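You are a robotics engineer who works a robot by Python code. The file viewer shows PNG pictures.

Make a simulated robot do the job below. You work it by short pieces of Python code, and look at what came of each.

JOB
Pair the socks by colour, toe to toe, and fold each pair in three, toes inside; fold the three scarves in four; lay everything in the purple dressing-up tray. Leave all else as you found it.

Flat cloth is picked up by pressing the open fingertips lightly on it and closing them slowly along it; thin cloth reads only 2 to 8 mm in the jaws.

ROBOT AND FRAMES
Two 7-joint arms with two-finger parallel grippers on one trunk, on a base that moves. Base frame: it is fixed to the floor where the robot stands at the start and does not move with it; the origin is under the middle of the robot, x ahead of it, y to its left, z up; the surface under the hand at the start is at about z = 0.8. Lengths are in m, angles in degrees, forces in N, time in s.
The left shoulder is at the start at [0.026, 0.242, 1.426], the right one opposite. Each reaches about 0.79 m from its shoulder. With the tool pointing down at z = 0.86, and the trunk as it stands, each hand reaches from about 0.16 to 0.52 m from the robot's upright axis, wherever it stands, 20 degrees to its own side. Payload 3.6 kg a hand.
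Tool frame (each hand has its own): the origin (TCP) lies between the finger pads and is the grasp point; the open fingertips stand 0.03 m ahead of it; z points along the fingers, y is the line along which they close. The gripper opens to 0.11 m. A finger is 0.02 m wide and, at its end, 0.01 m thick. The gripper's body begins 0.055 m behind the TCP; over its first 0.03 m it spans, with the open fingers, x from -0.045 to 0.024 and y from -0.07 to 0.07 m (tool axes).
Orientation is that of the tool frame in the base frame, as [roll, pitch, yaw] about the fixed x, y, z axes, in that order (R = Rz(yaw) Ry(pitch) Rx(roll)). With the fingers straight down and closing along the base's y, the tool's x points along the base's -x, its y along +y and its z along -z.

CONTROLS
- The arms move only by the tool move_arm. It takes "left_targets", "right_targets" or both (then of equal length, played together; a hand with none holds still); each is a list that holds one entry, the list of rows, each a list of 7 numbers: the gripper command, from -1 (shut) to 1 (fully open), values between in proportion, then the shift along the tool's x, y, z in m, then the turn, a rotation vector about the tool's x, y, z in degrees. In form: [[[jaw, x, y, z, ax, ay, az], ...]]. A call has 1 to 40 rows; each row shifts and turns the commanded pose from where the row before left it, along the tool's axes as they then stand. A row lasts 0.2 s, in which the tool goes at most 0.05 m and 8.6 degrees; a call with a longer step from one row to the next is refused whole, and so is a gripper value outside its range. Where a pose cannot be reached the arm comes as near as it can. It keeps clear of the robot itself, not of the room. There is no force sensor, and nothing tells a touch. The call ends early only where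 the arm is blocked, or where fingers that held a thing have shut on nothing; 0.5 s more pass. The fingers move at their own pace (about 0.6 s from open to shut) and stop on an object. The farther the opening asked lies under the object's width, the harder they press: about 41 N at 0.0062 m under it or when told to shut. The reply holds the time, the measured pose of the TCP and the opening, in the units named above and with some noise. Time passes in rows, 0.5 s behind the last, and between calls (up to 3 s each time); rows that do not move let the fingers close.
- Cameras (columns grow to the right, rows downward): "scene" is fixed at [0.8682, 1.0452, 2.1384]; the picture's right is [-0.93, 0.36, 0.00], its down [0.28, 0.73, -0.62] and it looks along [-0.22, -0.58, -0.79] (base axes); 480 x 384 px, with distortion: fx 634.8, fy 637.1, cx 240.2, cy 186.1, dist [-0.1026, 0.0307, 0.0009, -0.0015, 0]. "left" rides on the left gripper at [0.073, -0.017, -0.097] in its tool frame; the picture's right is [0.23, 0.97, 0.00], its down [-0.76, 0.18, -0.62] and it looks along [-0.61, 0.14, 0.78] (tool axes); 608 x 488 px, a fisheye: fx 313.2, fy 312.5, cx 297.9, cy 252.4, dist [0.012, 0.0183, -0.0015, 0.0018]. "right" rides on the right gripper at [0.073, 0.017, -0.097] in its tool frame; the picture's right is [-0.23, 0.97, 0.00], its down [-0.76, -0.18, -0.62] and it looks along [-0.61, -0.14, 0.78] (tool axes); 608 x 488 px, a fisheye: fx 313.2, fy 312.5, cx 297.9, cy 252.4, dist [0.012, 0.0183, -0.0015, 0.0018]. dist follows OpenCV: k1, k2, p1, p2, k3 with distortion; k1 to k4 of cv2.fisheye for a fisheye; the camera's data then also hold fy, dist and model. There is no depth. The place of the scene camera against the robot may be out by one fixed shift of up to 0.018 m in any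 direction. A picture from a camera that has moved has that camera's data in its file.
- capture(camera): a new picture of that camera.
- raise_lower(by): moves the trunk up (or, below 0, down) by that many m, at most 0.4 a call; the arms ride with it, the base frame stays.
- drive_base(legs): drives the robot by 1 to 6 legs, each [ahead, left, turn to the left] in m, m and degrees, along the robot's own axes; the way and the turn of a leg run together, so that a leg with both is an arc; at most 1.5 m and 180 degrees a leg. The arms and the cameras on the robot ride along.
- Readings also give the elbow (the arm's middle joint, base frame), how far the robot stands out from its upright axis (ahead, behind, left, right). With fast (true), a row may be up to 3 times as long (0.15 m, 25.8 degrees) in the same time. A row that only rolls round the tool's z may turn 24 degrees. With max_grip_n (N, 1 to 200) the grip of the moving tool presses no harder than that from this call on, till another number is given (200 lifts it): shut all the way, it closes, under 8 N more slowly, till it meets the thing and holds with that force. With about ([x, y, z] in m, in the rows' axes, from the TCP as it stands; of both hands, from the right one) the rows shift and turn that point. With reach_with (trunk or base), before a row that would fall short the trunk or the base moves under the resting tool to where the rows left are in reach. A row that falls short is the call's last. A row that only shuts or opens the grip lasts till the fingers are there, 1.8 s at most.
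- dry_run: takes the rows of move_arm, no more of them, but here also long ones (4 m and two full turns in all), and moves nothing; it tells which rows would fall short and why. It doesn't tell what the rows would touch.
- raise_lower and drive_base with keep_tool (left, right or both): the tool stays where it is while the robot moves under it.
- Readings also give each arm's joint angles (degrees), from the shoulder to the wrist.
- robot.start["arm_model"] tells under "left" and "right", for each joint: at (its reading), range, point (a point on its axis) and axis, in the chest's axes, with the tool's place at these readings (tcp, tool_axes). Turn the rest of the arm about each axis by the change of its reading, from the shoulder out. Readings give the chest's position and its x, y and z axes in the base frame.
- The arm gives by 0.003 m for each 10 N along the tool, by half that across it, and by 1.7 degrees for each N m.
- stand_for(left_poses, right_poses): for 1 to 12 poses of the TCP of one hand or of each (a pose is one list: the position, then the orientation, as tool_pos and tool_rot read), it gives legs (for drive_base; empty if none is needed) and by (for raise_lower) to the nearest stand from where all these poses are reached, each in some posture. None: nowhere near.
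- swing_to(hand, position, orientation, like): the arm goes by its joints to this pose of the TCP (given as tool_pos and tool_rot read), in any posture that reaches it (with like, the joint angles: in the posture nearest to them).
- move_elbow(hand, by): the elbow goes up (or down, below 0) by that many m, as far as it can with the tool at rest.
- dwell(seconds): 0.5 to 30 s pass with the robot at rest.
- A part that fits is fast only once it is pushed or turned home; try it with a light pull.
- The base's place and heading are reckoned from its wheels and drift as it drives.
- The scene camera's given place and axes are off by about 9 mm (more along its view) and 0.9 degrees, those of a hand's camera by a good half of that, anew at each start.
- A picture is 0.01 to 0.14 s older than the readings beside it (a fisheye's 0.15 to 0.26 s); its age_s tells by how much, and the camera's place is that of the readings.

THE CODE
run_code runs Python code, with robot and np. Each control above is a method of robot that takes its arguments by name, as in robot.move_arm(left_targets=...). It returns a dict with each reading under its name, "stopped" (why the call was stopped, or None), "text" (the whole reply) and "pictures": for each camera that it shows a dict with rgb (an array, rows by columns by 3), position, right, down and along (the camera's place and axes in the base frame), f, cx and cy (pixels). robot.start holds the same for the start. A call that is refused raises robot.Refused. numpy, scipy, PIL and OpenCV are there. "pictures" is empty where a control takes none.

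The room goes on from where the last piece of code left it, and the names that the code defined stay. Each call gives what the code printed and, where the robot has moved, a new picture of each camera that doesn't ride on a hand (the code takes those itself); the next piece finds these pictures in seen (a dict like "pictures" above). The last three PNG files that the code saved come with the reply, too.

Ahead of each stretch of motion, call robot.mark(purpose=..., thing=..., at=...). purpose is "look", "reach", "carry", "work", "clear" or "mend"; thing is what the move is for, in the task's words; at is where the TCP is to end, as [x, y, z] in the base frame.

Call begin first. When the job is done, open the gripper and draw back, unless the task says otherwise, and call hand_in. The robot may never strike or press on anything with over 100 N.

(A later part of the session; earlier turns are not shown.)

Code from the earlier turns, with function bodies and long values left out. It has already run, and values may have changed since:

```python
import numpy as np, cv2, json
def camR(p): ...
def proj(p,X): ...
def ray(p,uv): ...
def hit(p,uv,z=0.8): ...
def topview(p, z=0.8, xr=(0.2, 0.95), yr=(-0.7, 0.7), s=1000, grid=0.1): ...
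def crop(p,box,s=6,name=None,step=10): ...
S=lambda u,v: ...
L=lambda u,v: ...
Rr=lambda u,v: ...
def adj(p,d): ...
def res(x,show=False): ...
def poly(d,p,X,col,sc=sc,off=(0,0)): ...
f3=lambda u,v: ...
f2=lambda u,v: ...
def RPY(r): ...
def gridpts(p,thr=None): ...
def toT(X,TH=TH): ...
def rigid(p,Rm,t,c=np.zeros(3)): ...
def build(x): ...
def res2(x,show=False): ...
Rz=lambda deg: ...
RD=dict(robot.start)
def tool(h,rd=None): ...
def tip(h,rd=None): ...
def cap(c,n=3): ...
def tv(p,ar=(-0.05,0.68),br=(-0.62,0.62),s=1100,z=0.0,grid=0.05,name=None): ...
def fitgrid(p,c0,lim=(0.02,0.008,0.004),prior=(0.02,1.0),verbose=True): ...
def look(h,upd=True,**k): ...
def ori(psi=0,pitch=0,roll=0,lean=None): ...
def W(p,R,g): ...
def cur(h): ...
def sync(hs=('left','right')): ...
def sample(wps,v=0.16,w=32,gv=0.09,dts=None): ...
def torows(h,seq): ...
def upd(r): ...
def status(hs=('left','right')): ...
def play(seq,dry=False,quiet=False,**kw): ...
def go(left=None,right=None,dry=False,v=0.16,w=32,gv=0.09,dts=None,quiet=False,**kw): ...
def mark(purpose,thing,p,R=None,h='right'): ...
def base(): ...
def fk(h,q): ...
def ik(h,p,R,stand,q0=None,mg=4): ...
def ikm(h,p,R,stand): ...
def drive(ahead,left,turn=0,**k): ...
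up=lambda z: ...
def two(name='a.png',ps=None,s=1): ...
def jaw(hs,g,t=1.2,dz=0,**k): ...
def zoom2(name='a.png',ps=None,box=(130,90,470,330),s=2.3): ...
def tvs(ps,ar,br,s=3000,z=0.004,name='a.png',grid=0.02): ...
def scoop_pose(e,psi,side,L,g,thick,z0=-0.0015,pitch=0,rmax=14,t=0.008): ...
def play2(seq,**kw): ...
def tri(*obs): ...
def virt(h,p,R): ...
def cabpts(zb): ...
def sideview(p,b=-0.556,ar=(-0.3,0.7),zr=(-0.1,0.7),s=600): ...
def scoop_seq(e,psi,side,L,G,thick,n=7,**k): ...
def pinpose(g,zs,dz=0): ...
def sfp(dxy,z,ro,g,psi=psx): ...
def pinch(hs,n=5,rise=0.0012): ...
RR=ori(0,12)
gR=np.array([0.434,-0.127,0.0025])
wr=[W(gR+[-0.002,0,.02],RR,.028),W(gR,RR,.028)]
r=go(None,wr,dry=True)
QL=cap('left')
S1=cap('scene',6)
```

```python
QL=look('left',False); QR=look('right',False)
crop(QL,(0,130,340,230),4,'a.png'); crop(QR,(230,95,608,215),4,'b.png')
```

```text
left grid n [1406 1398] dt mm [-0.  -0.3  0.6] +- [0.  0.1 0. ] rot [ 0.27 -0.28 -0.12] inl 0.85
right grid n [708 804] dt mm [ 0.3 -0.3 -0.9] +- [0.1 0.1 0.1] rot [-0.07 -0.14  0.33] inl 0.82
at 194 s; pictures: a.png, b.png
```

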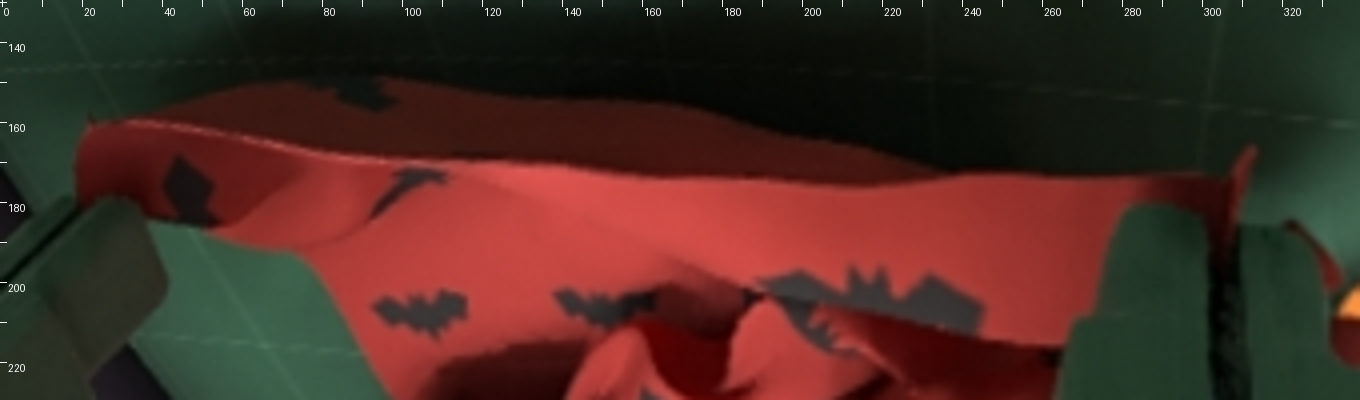

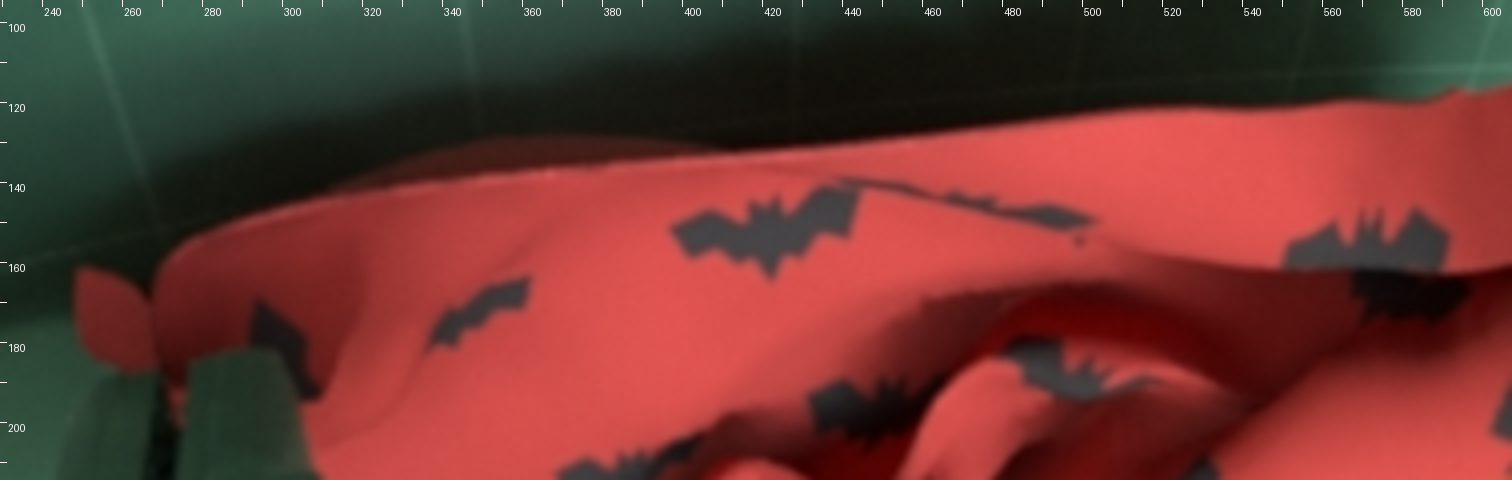

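```python
sync()
def both(pts,half,pitch,psi=0,g=0,bc=None):
    n=len(pts); half=np.broadcast_to(half,(n,)); pitch=np.broadcast_to(pitch,(n,)); psi=np.broadcast_to(psi,(n,))
    return ([W((a,b+hf,z),ori(-ps,pi),g) for (a,b,z),hf,pi,ps in zip(pts,half,pitch,psi)],[W((a,b-hf,z),ori(ps,pi),g) for (a,b,z),hf,pi,ps in zip(pts,half,pitch,psi)])
wl,wr=both([(0.33,-0.04,0.13),(0.255,-0.03,0.22),(0.20,-0.02,0.31)],[0.098,0.099,0.10],[14,12,10])
mark('carry','red scarf, hung open',wr[-1][0],wr[-1][1])
r=go(wl,wr,dry=True)
if 'every row' in r['text']:
    go(wl,wr,v=0.14)
    QL=cap('left'); QR=cap('right'); two(s=1.3); S1=cap('scene',6); crop(S1,(100,20,300,220),5,'b.png')
```

```text
12 rows: every row is in reach
t 197.6 rows 14
left tip [0.2009 0.0802 0.311 ] err mm [0.9 0.2 1. ] rot [ 0. -0.  0.] gap 0.0025 elbow [0.17 0.36 0.45] q [88.4, 27.4, -72.6, 125.4, 133.8, -134.7, 144.5]
right tip [ 0.1997 -0.1203  0.3101] err mm [-0.3 -0.3  0.1] rot [-0.4  0.  -0.1] gap 0.0019 elbow [ 0.13 -0.41  0.58] q [120.3, 37.1, -106.4, 131.2, -112.0, 91.3, -114.9]
at 199 s; pictures: scene, a.png, b.png
```

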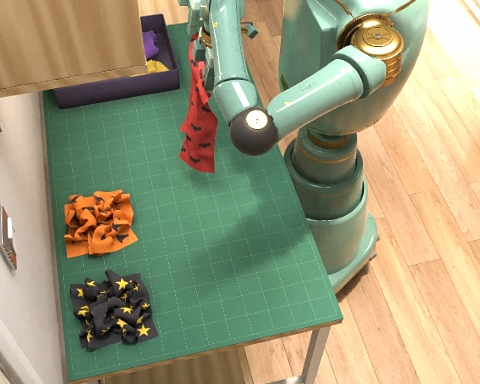

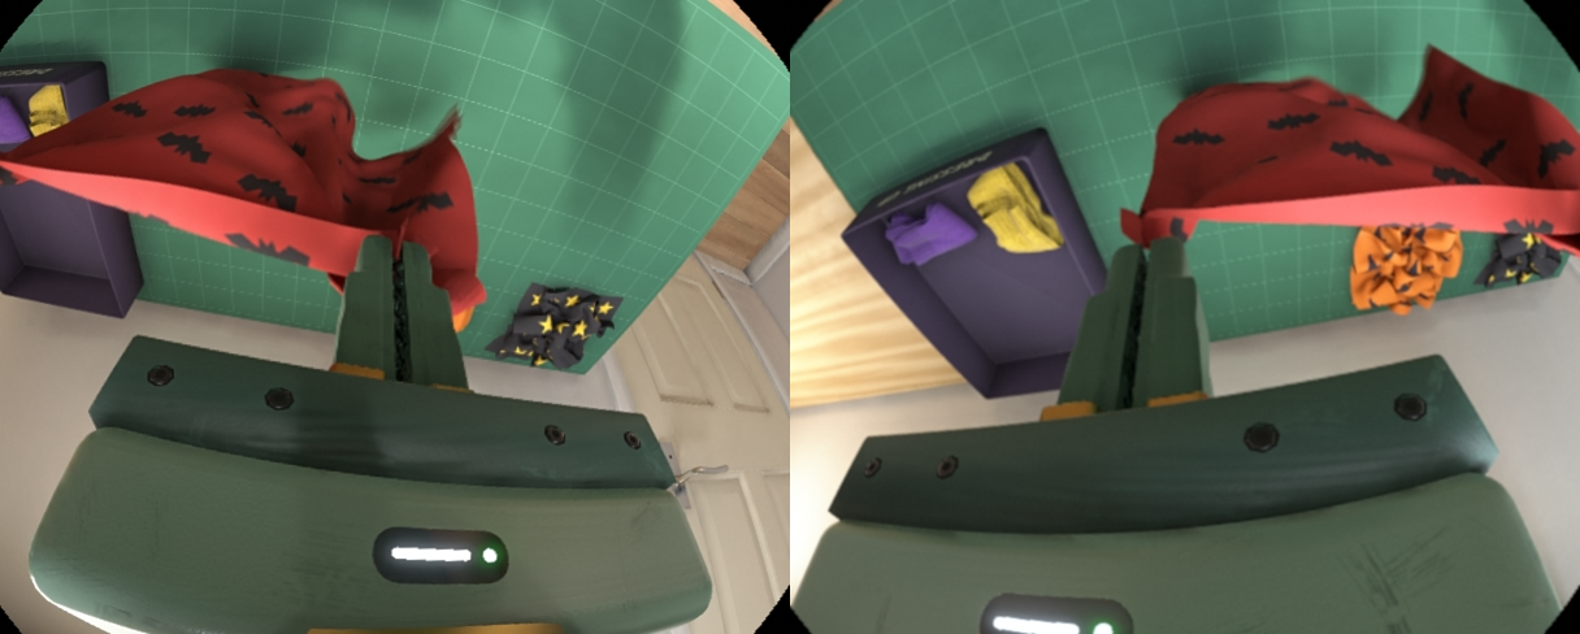

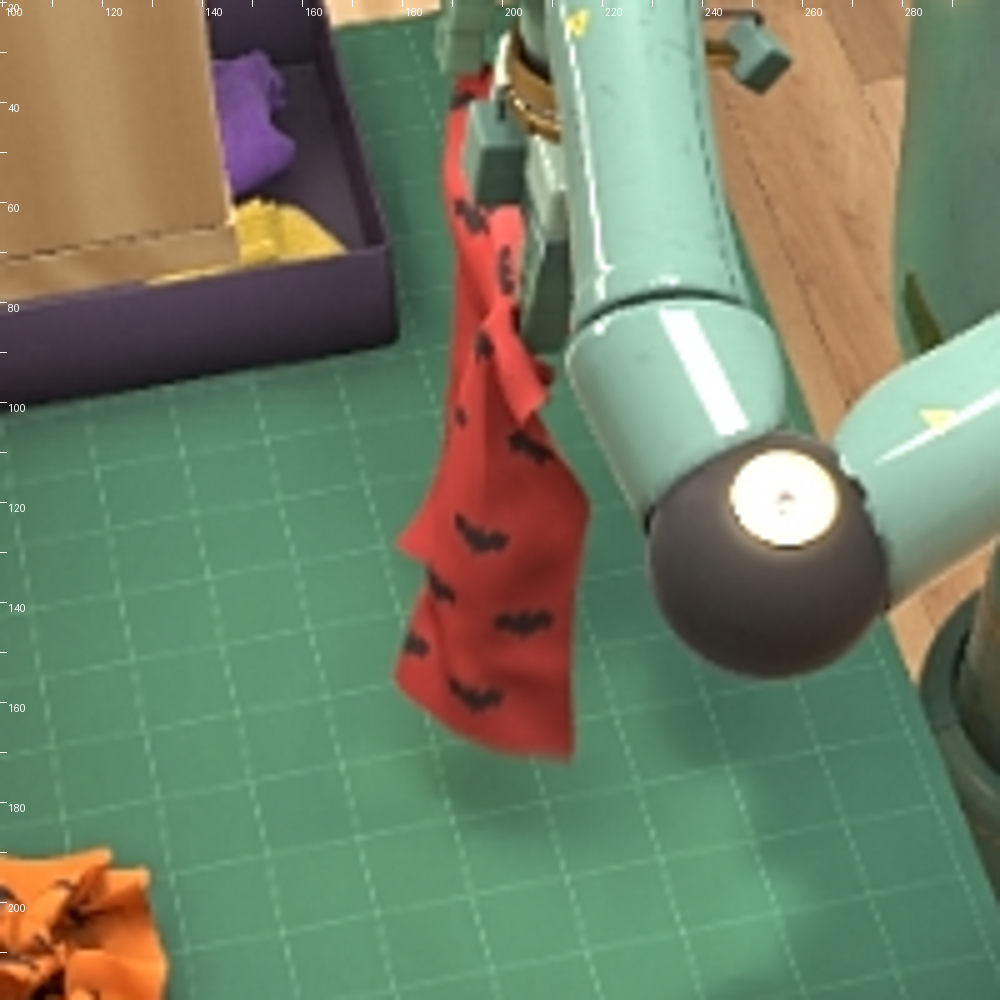

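```python
QL=look('left',False); QR=look('right',False); S1=cap('scene',2)
crop(QL,(0,30,400,260),3,'a.png'); crop(QR,(230,20,608,220),4,'b.png'); crop(S1,(165,30,235,180),7,'c.png')
```

```text
left grid n [2246 2404] dt mm [1.3 0.7 1.1] +- [0.2 0.1 0.1] rot [ 0.33 -0.4   0.17] inl 0.94
right grid n [1756 1808] dt mm [-2.4 -2.9 -0.8] +- [0.2 0.2 0.1] rot [-0.31 -0.26  0.22] inl 0.91
at 199 s; pictures: a.png, b.png, c.png
```

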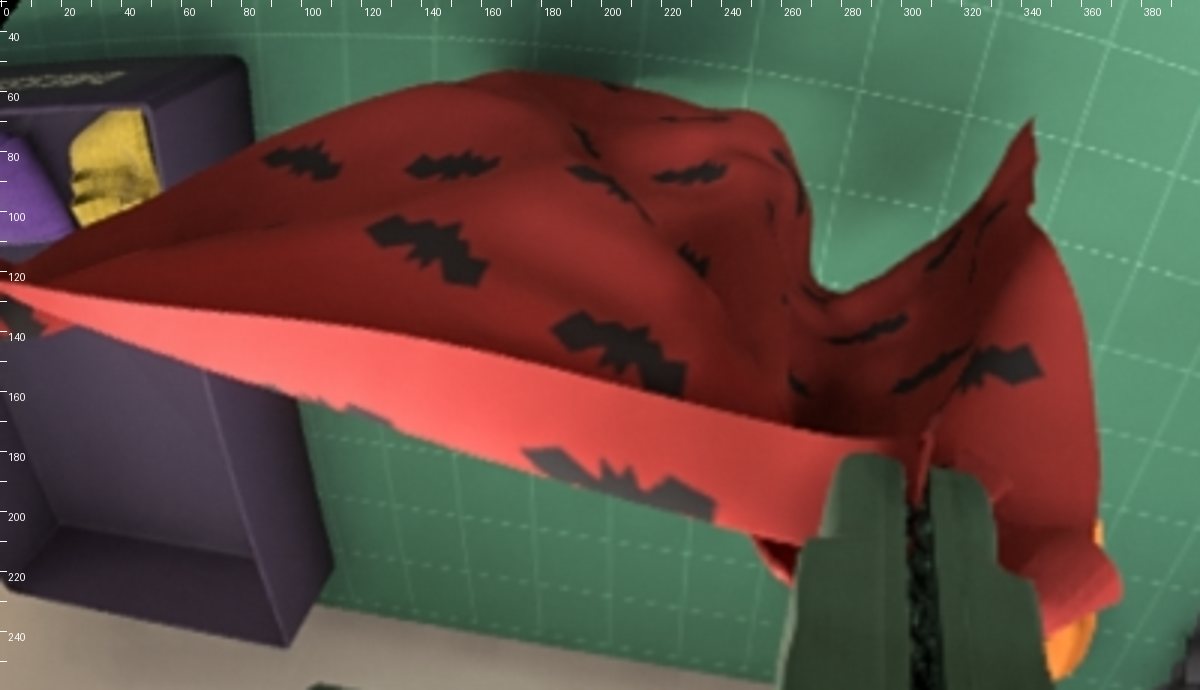

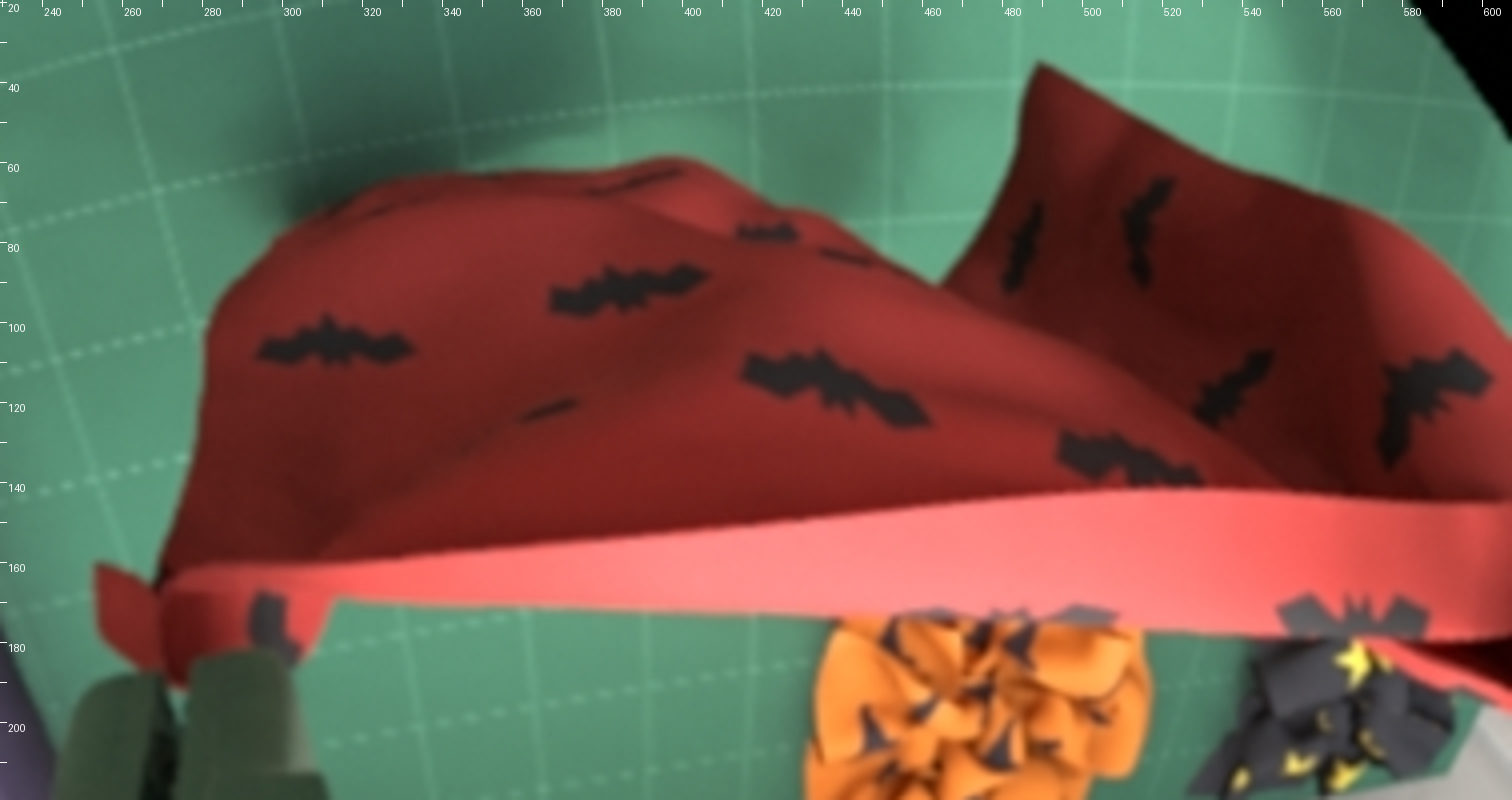

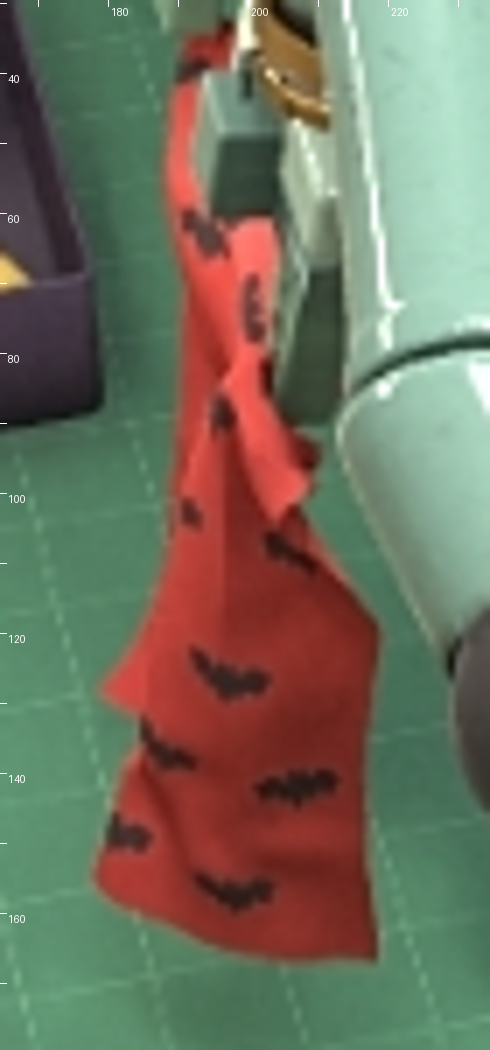

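```python
print(tri((QL,(344,69)),(QR,(490,35)),(S1,(218,167))))
print(tri((QL,(272,127)),(S1,(178.5,155))), tri((QL,(374,224)),(S1,(205,103))))
for z in(0.0,0.02,0.04): print(hit(S1,[(178.5,128)],z))
```

```text
(array([0.1906, 0.1231, 0.0683]), np.float64(0.0009))
(array([0.2832, 0.0587, 0.0689]), np.float64(0.0022)) (array([0.216 , 0.1253, 0.3034]), np.float64(0.0027))
[[ 0.25614938 -0.09545883  0.        ]]
[[ 0.25839175 -0.07706114  0.02      ]]
[[ 0.26063412 -0.05866344  0.04      ]]
at 199 s; pictures: none, as the robot has not moved
```

```python
sync()
wl=[W((0.31,0.05,0.31),ori(0,32),0),W((0.405,0.028,0.285),ori(0,46),0),W((0.40,0.03,0.24),ori(0,44),0),W((0.345,0.038,0.195),ori(0,34),0),W((0.25,0.048,0.105),ori(-6,20),0),W((0.155,0.055,0.02),ori(-10,8),0)]
wr=[W((0.305,-0.15,0.32),ori(0,32),0),W((0.395,-0.171,0.31),ori(0,46),0),W((0.385,-0.167,0.275),ori(0,44),0),W((0.32,-0.158,0.228),ori(0,34),0),W((0.215,-0.147,0.127),ori(-3,18),0),W((0.11,-0.14,0.02),ori(-4,6),0)]
mark('carry','red scarf, spread flat',wr[-1][0],wr[-1][1])
r=go(wl,wr,dry=True)
if 'every row' in r['text']:
    go(wl,wr,v=[.15,.12,.1,.13,.15,.13])
    QL=look('left'); QR=look('right'); two(s=1.3); S1=cap('scene',6); tvs([S1],(0.03,0.5),(-0.26,0.2),2200,0.002,'b.png',0.05)
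```

```text
22 rows: every row is in reach
t 204.7 rows 26
left tip [0.1533 0.0544 0.0199] err mm [-1.7 -0.6 -0.1] rot [0.1 0.3 0.3] gap 0.0025 elbow [0.06 0.34 0.24] q [40.0, 24.2, -78.6, 112.2, 69.1, -112.3, 105.8]
right tip [ 0.1098 -0.1413  0.0187] err mm [-0.2 -1.3 -1.3] rot [0.  0.1 0.1] gap 0.0015 elbow [ 0.15 -0.38  0.38] q [78.5, 31.5, -128.8, 125.4, -160.6, 77.9, -85.4]
left grid n [1554 1779] dt mm [ 1.8 -0.6  4. ] +- [0. 0. 0.] rot [ 0.04 -0.61  0.39] inl 0.87
right grid n [1404 1657] dt mm [ 0.5 -2.9  1.2] +- [0. 0. 0.] rot [ 0.   -0.05  0.32] inl 0.92
at 205 s; pictures: scene, a.png, b.png
```

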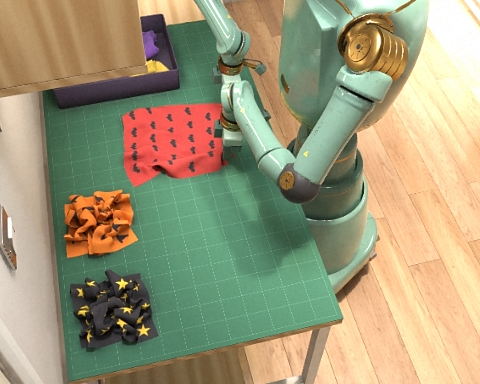

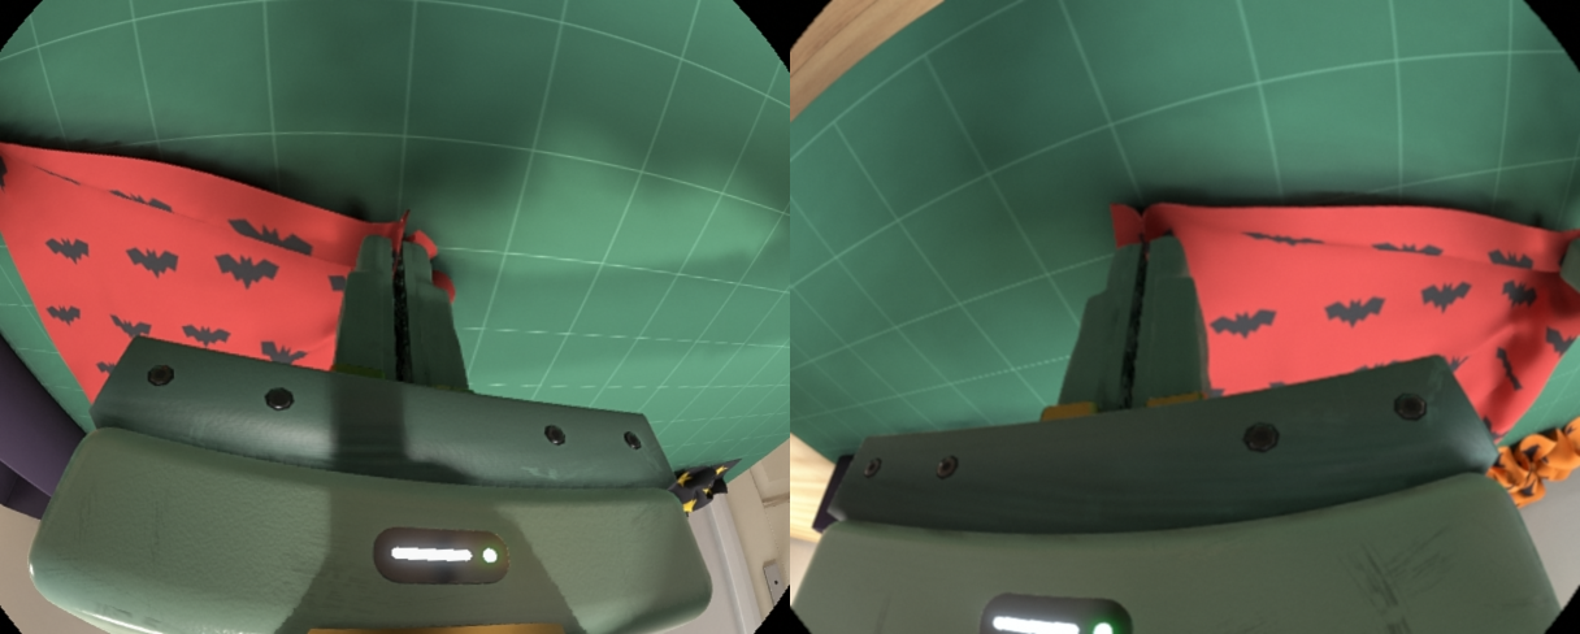

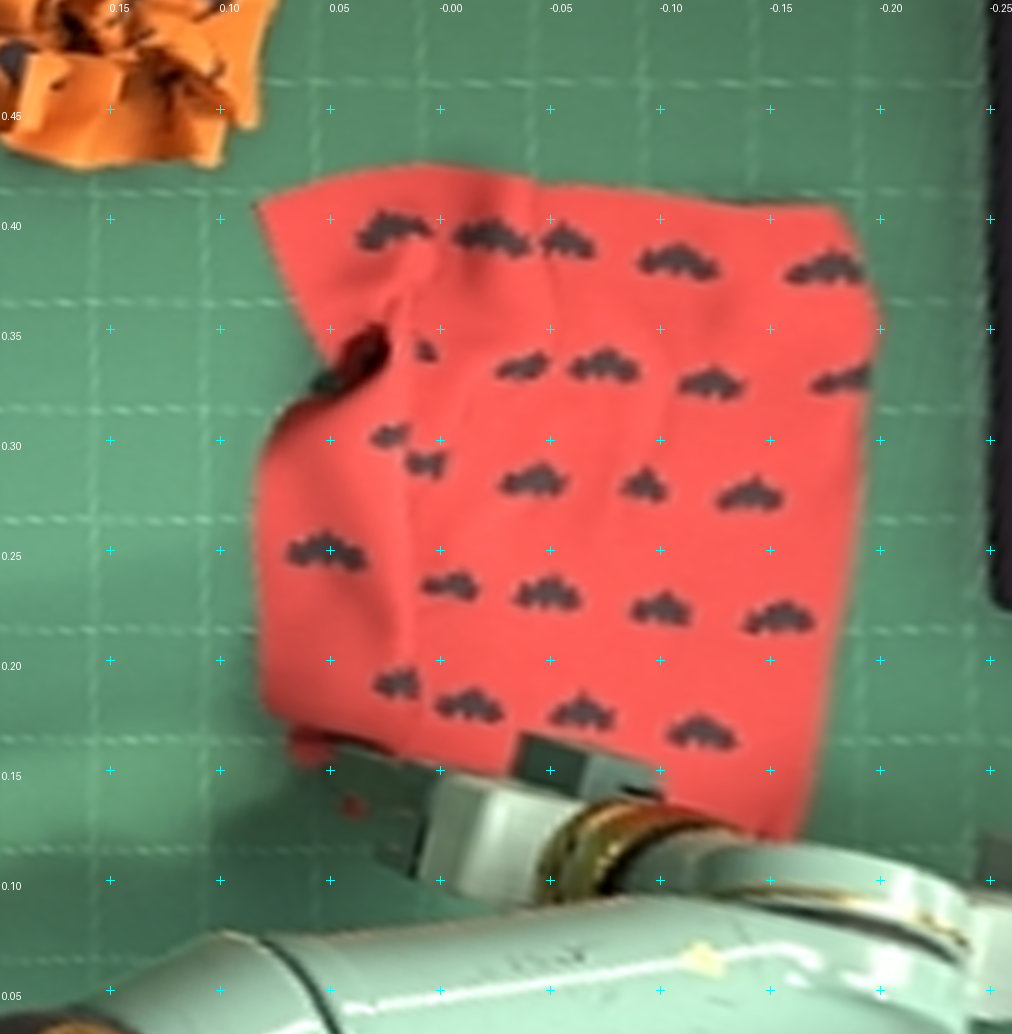

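```python
sync(); RL=ori(-10,8)
mark('mend','tucked corner of the red scarf',(0.13,0.06,0.06),RL,'left')
go([W((0.153,0.056,0.010),RL,0),W((0.150,0.058,0.014),RL,.04),W((0.125,0.065,0.065),RL,.04)],dts=[.4,.6,.8])
QL=look('left'); QR=look('right',False); two(s=1.3); S1=cap('scene',6); tvs([QL,S1],(0.05,0.3),(-0.1,0.16),3000,0.002,'b.png',0.02)
```

```text
t 206.9 rows 9
left tip [0.1258 0.066  0.0653] err mm [0.8 1.  0.3] rot [ 0.1 -0.  -0.2] gap 0.0397 elbow [0.06 0.36 0.25] q [41.9, 27.4, -79.8, 124.1, 76.8, -122.5, 118.1]
left grid n [1793 2152] dt mm [-0.6 -1.1 -5. ] +- [0. 0. 0.] rot [ 0.06 -0.32  0.17] inl 0.91
right grid n [1344 1608] dt mm [-1.1  0.3 -1.4] +- [0. 0. 0.] rot [0.11 0.11 0.31] inl 0.91
at 207 s; pictures: scene, a.png, b.png
```

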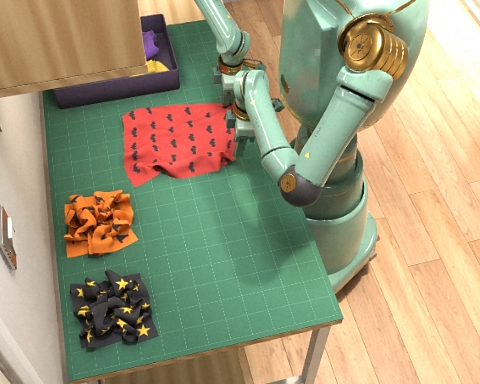

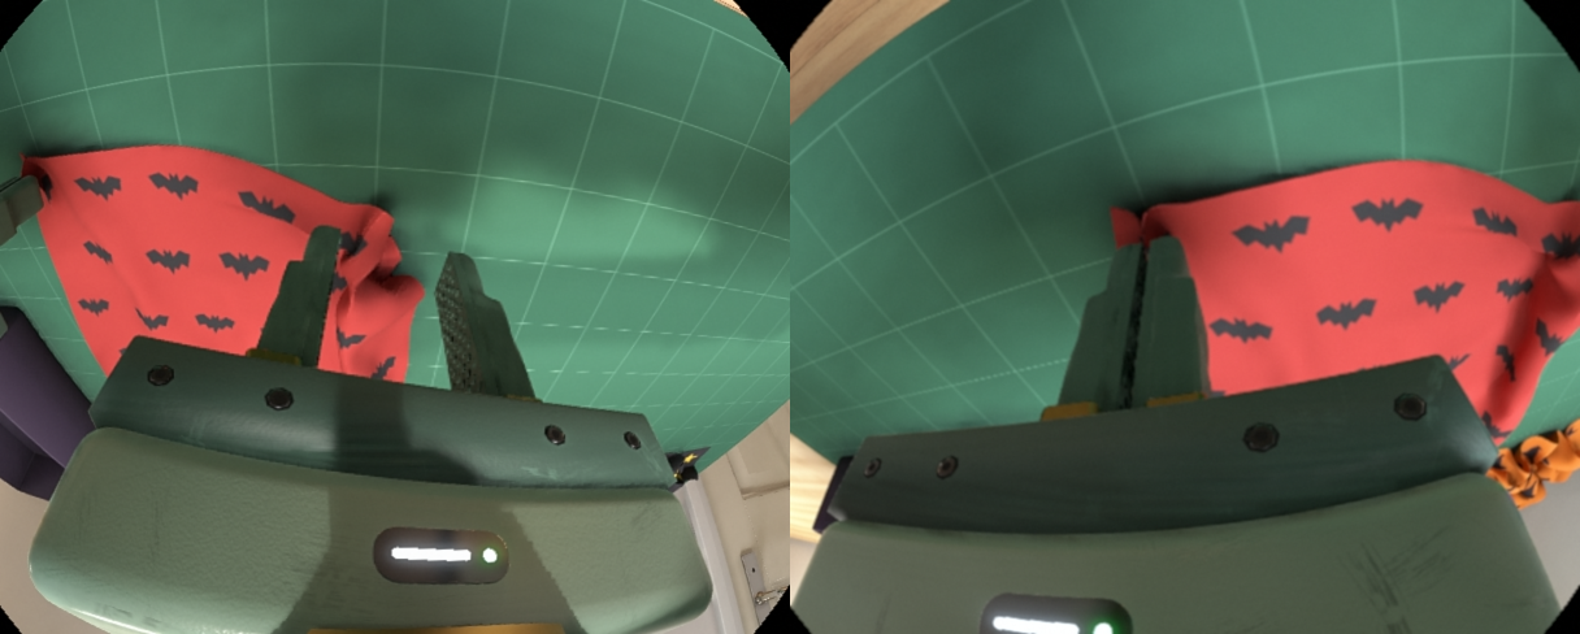

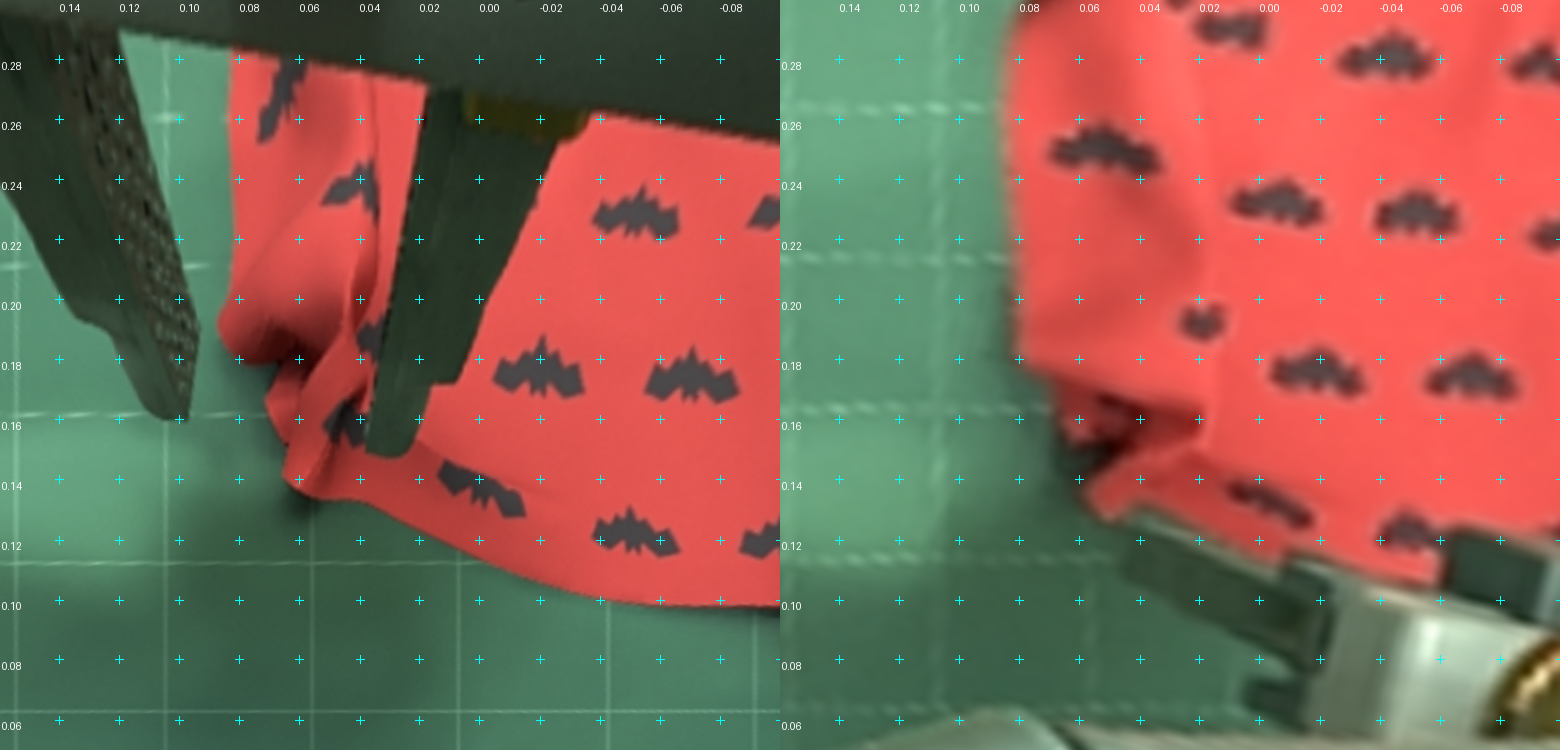

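```python
crop(QL,(220,135,350,300),7,'a.png'); crop(cap('scene',12),(120,130,245,195),11,'b.png',5); crop(QR,(500,120,608,350),5,'c.png')
```

```text
at 207 s; pictures: a.png, b.png, c.png
```

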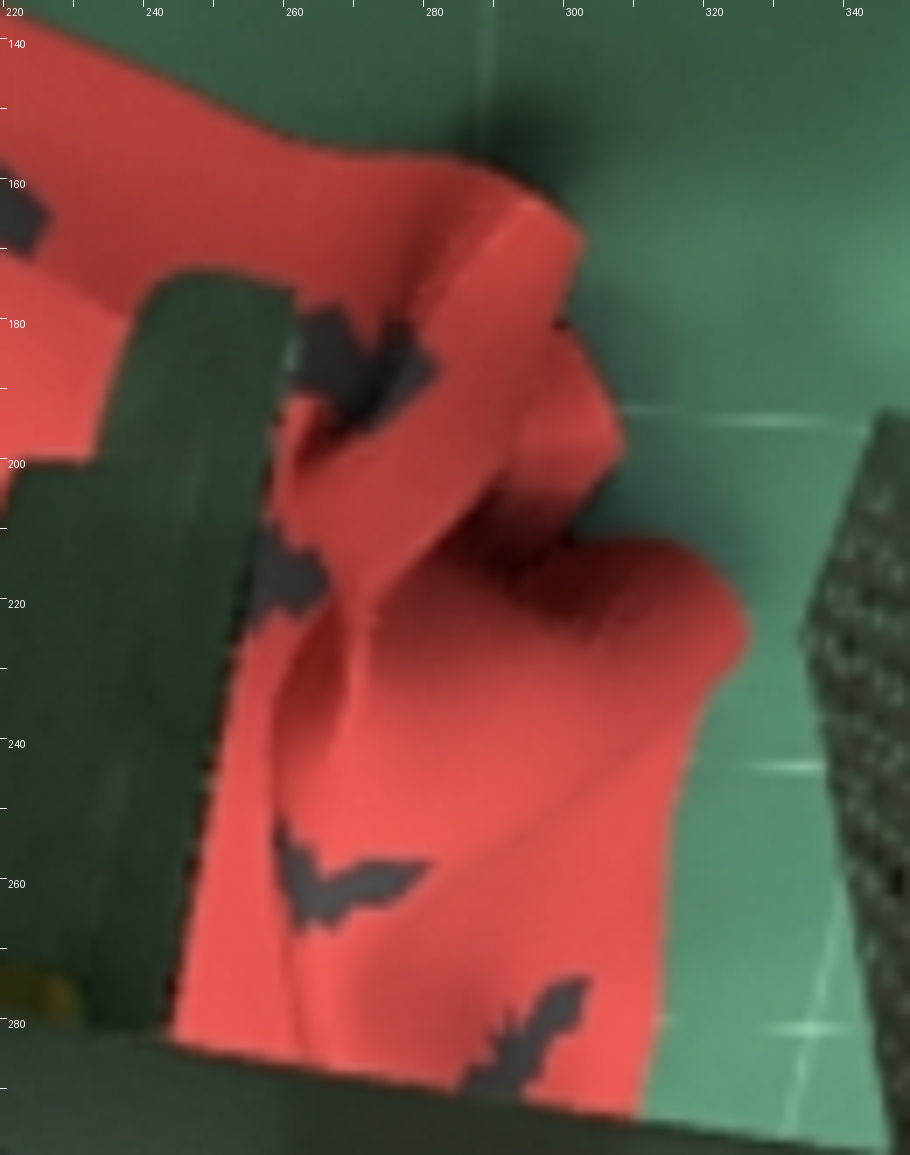

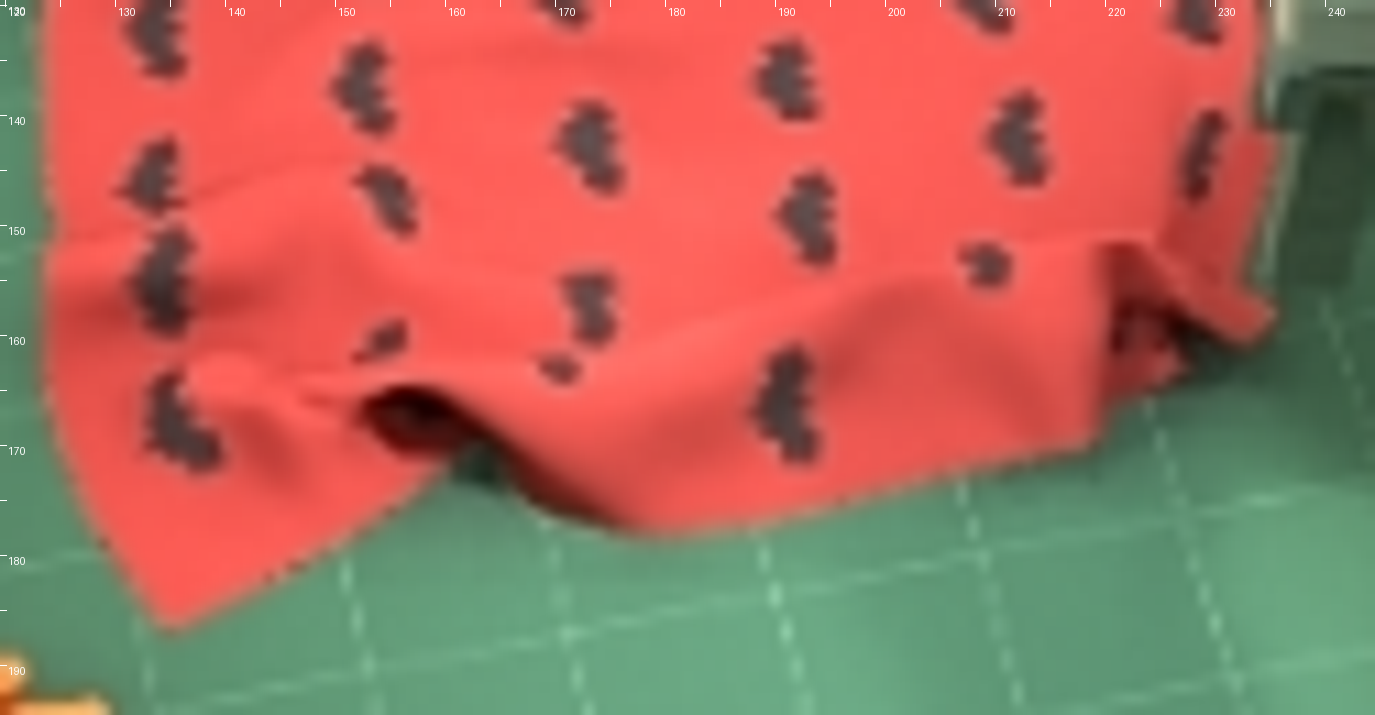

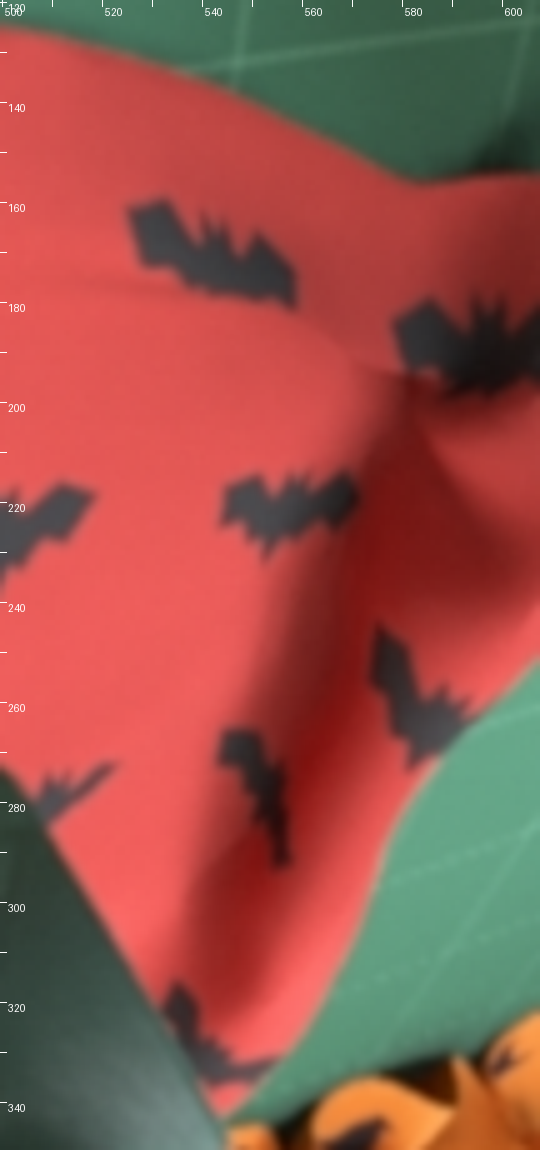

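```python
sync(['right']); RR=ori(-4,6)
mark('mend','bunched corner of the red scarf',(0.10,-0.165,0.065),RR)
wr=[W((0.109,-0.144,0.008),RR,0),W((0.107,-0.155,0.008),RR,.035),W((0.10,-0.165,0.065),RR,.04)]
r=go(None,wr,dry=True)
go(None,wr,dts=[.4,.6,.8])
QR=look('right'); QL=look('left',False); two(s=1.3); crop(QR,(200,100,420,290),6,'b.png'); S1=cap('scene',6)
```

```text
7 rows: every row is in reach
t 209.2 rows 9
right tip [ 0.0996 -0.1645  0.0651] err mm [-0.4  0.5  0.1] rot [ 0.1 -0.2 -0.2] gap 0.0407 elbow [ 0.14 -0.41  0.41] q [85.1, 36.7, -130.2, 135.5, -160.3, 81.6, -86.1]
right grid n [1645 1867] dt mm [-1.2  0.1 -1.2] +- [0. 0. 0.] rot [0.14 0.04 0.34] inl 0.95
left grid n [1847 2216] dt mm [-0.7  1.2  3. ] +- [0. 0. 0.] rot [ 0.13 -0.26  0.13] inl 0.92
at 209 s; pictures: scene, a.png, b.png
```

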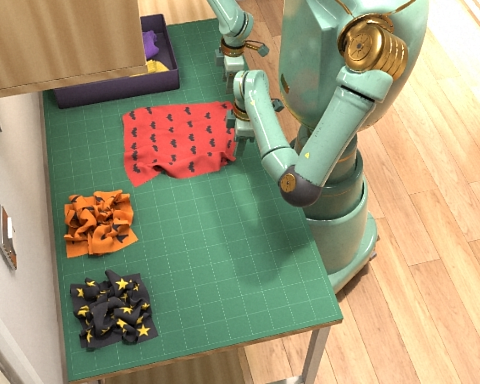

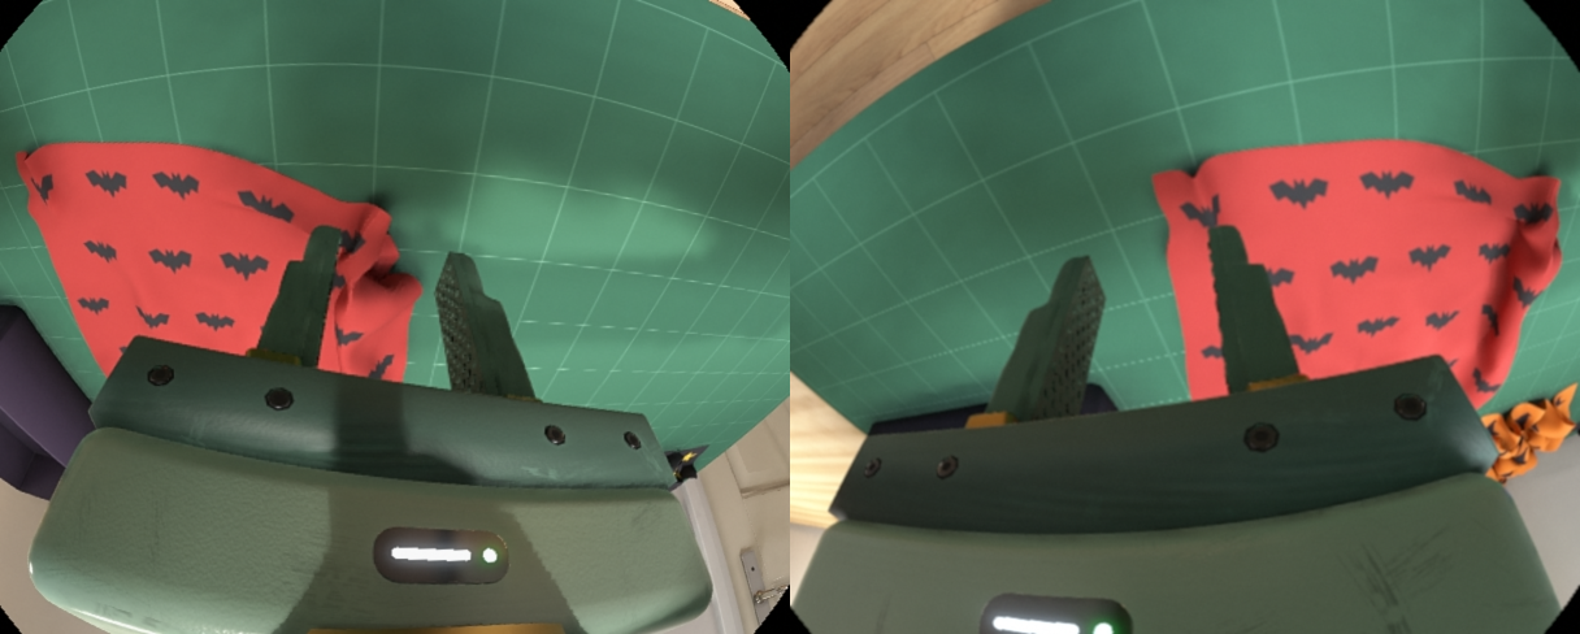

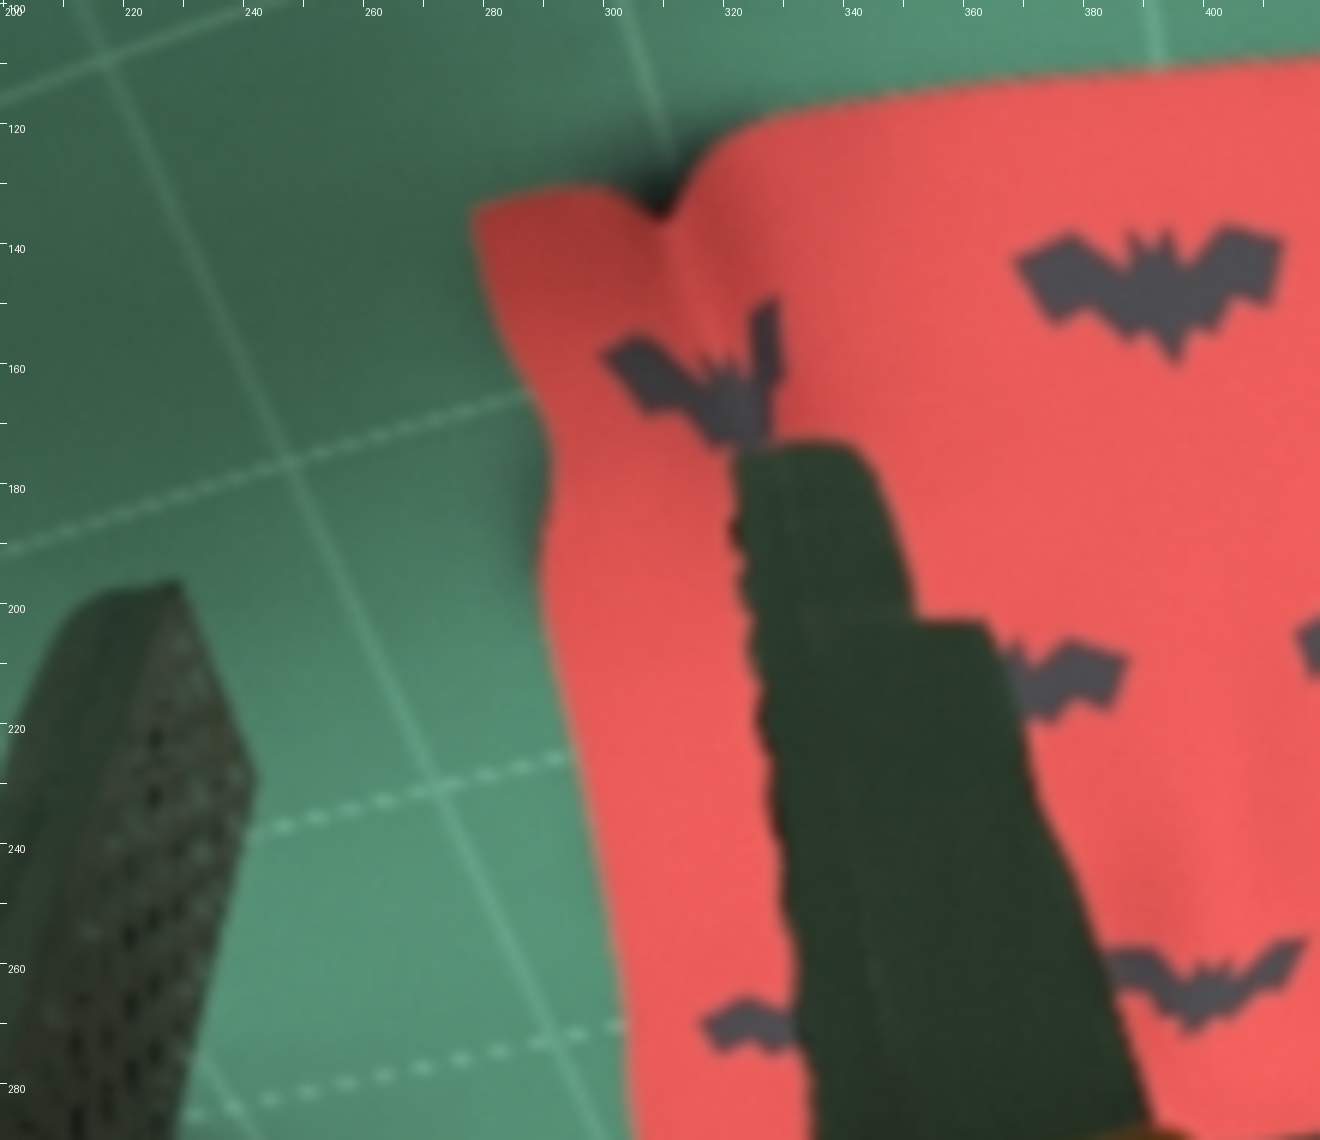

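```python
S1=cap('scene',12); tvs([S1],(0.07,0.45),(-0.23,0.13),3200,0.002,'a.png',0.02); tvs([QL,QR],(0.07,0.32),(-0.21,0.12),2400,0.002,'b.png',0.02)
```

```text
at 209 s; pictures: a.png, b.png
```

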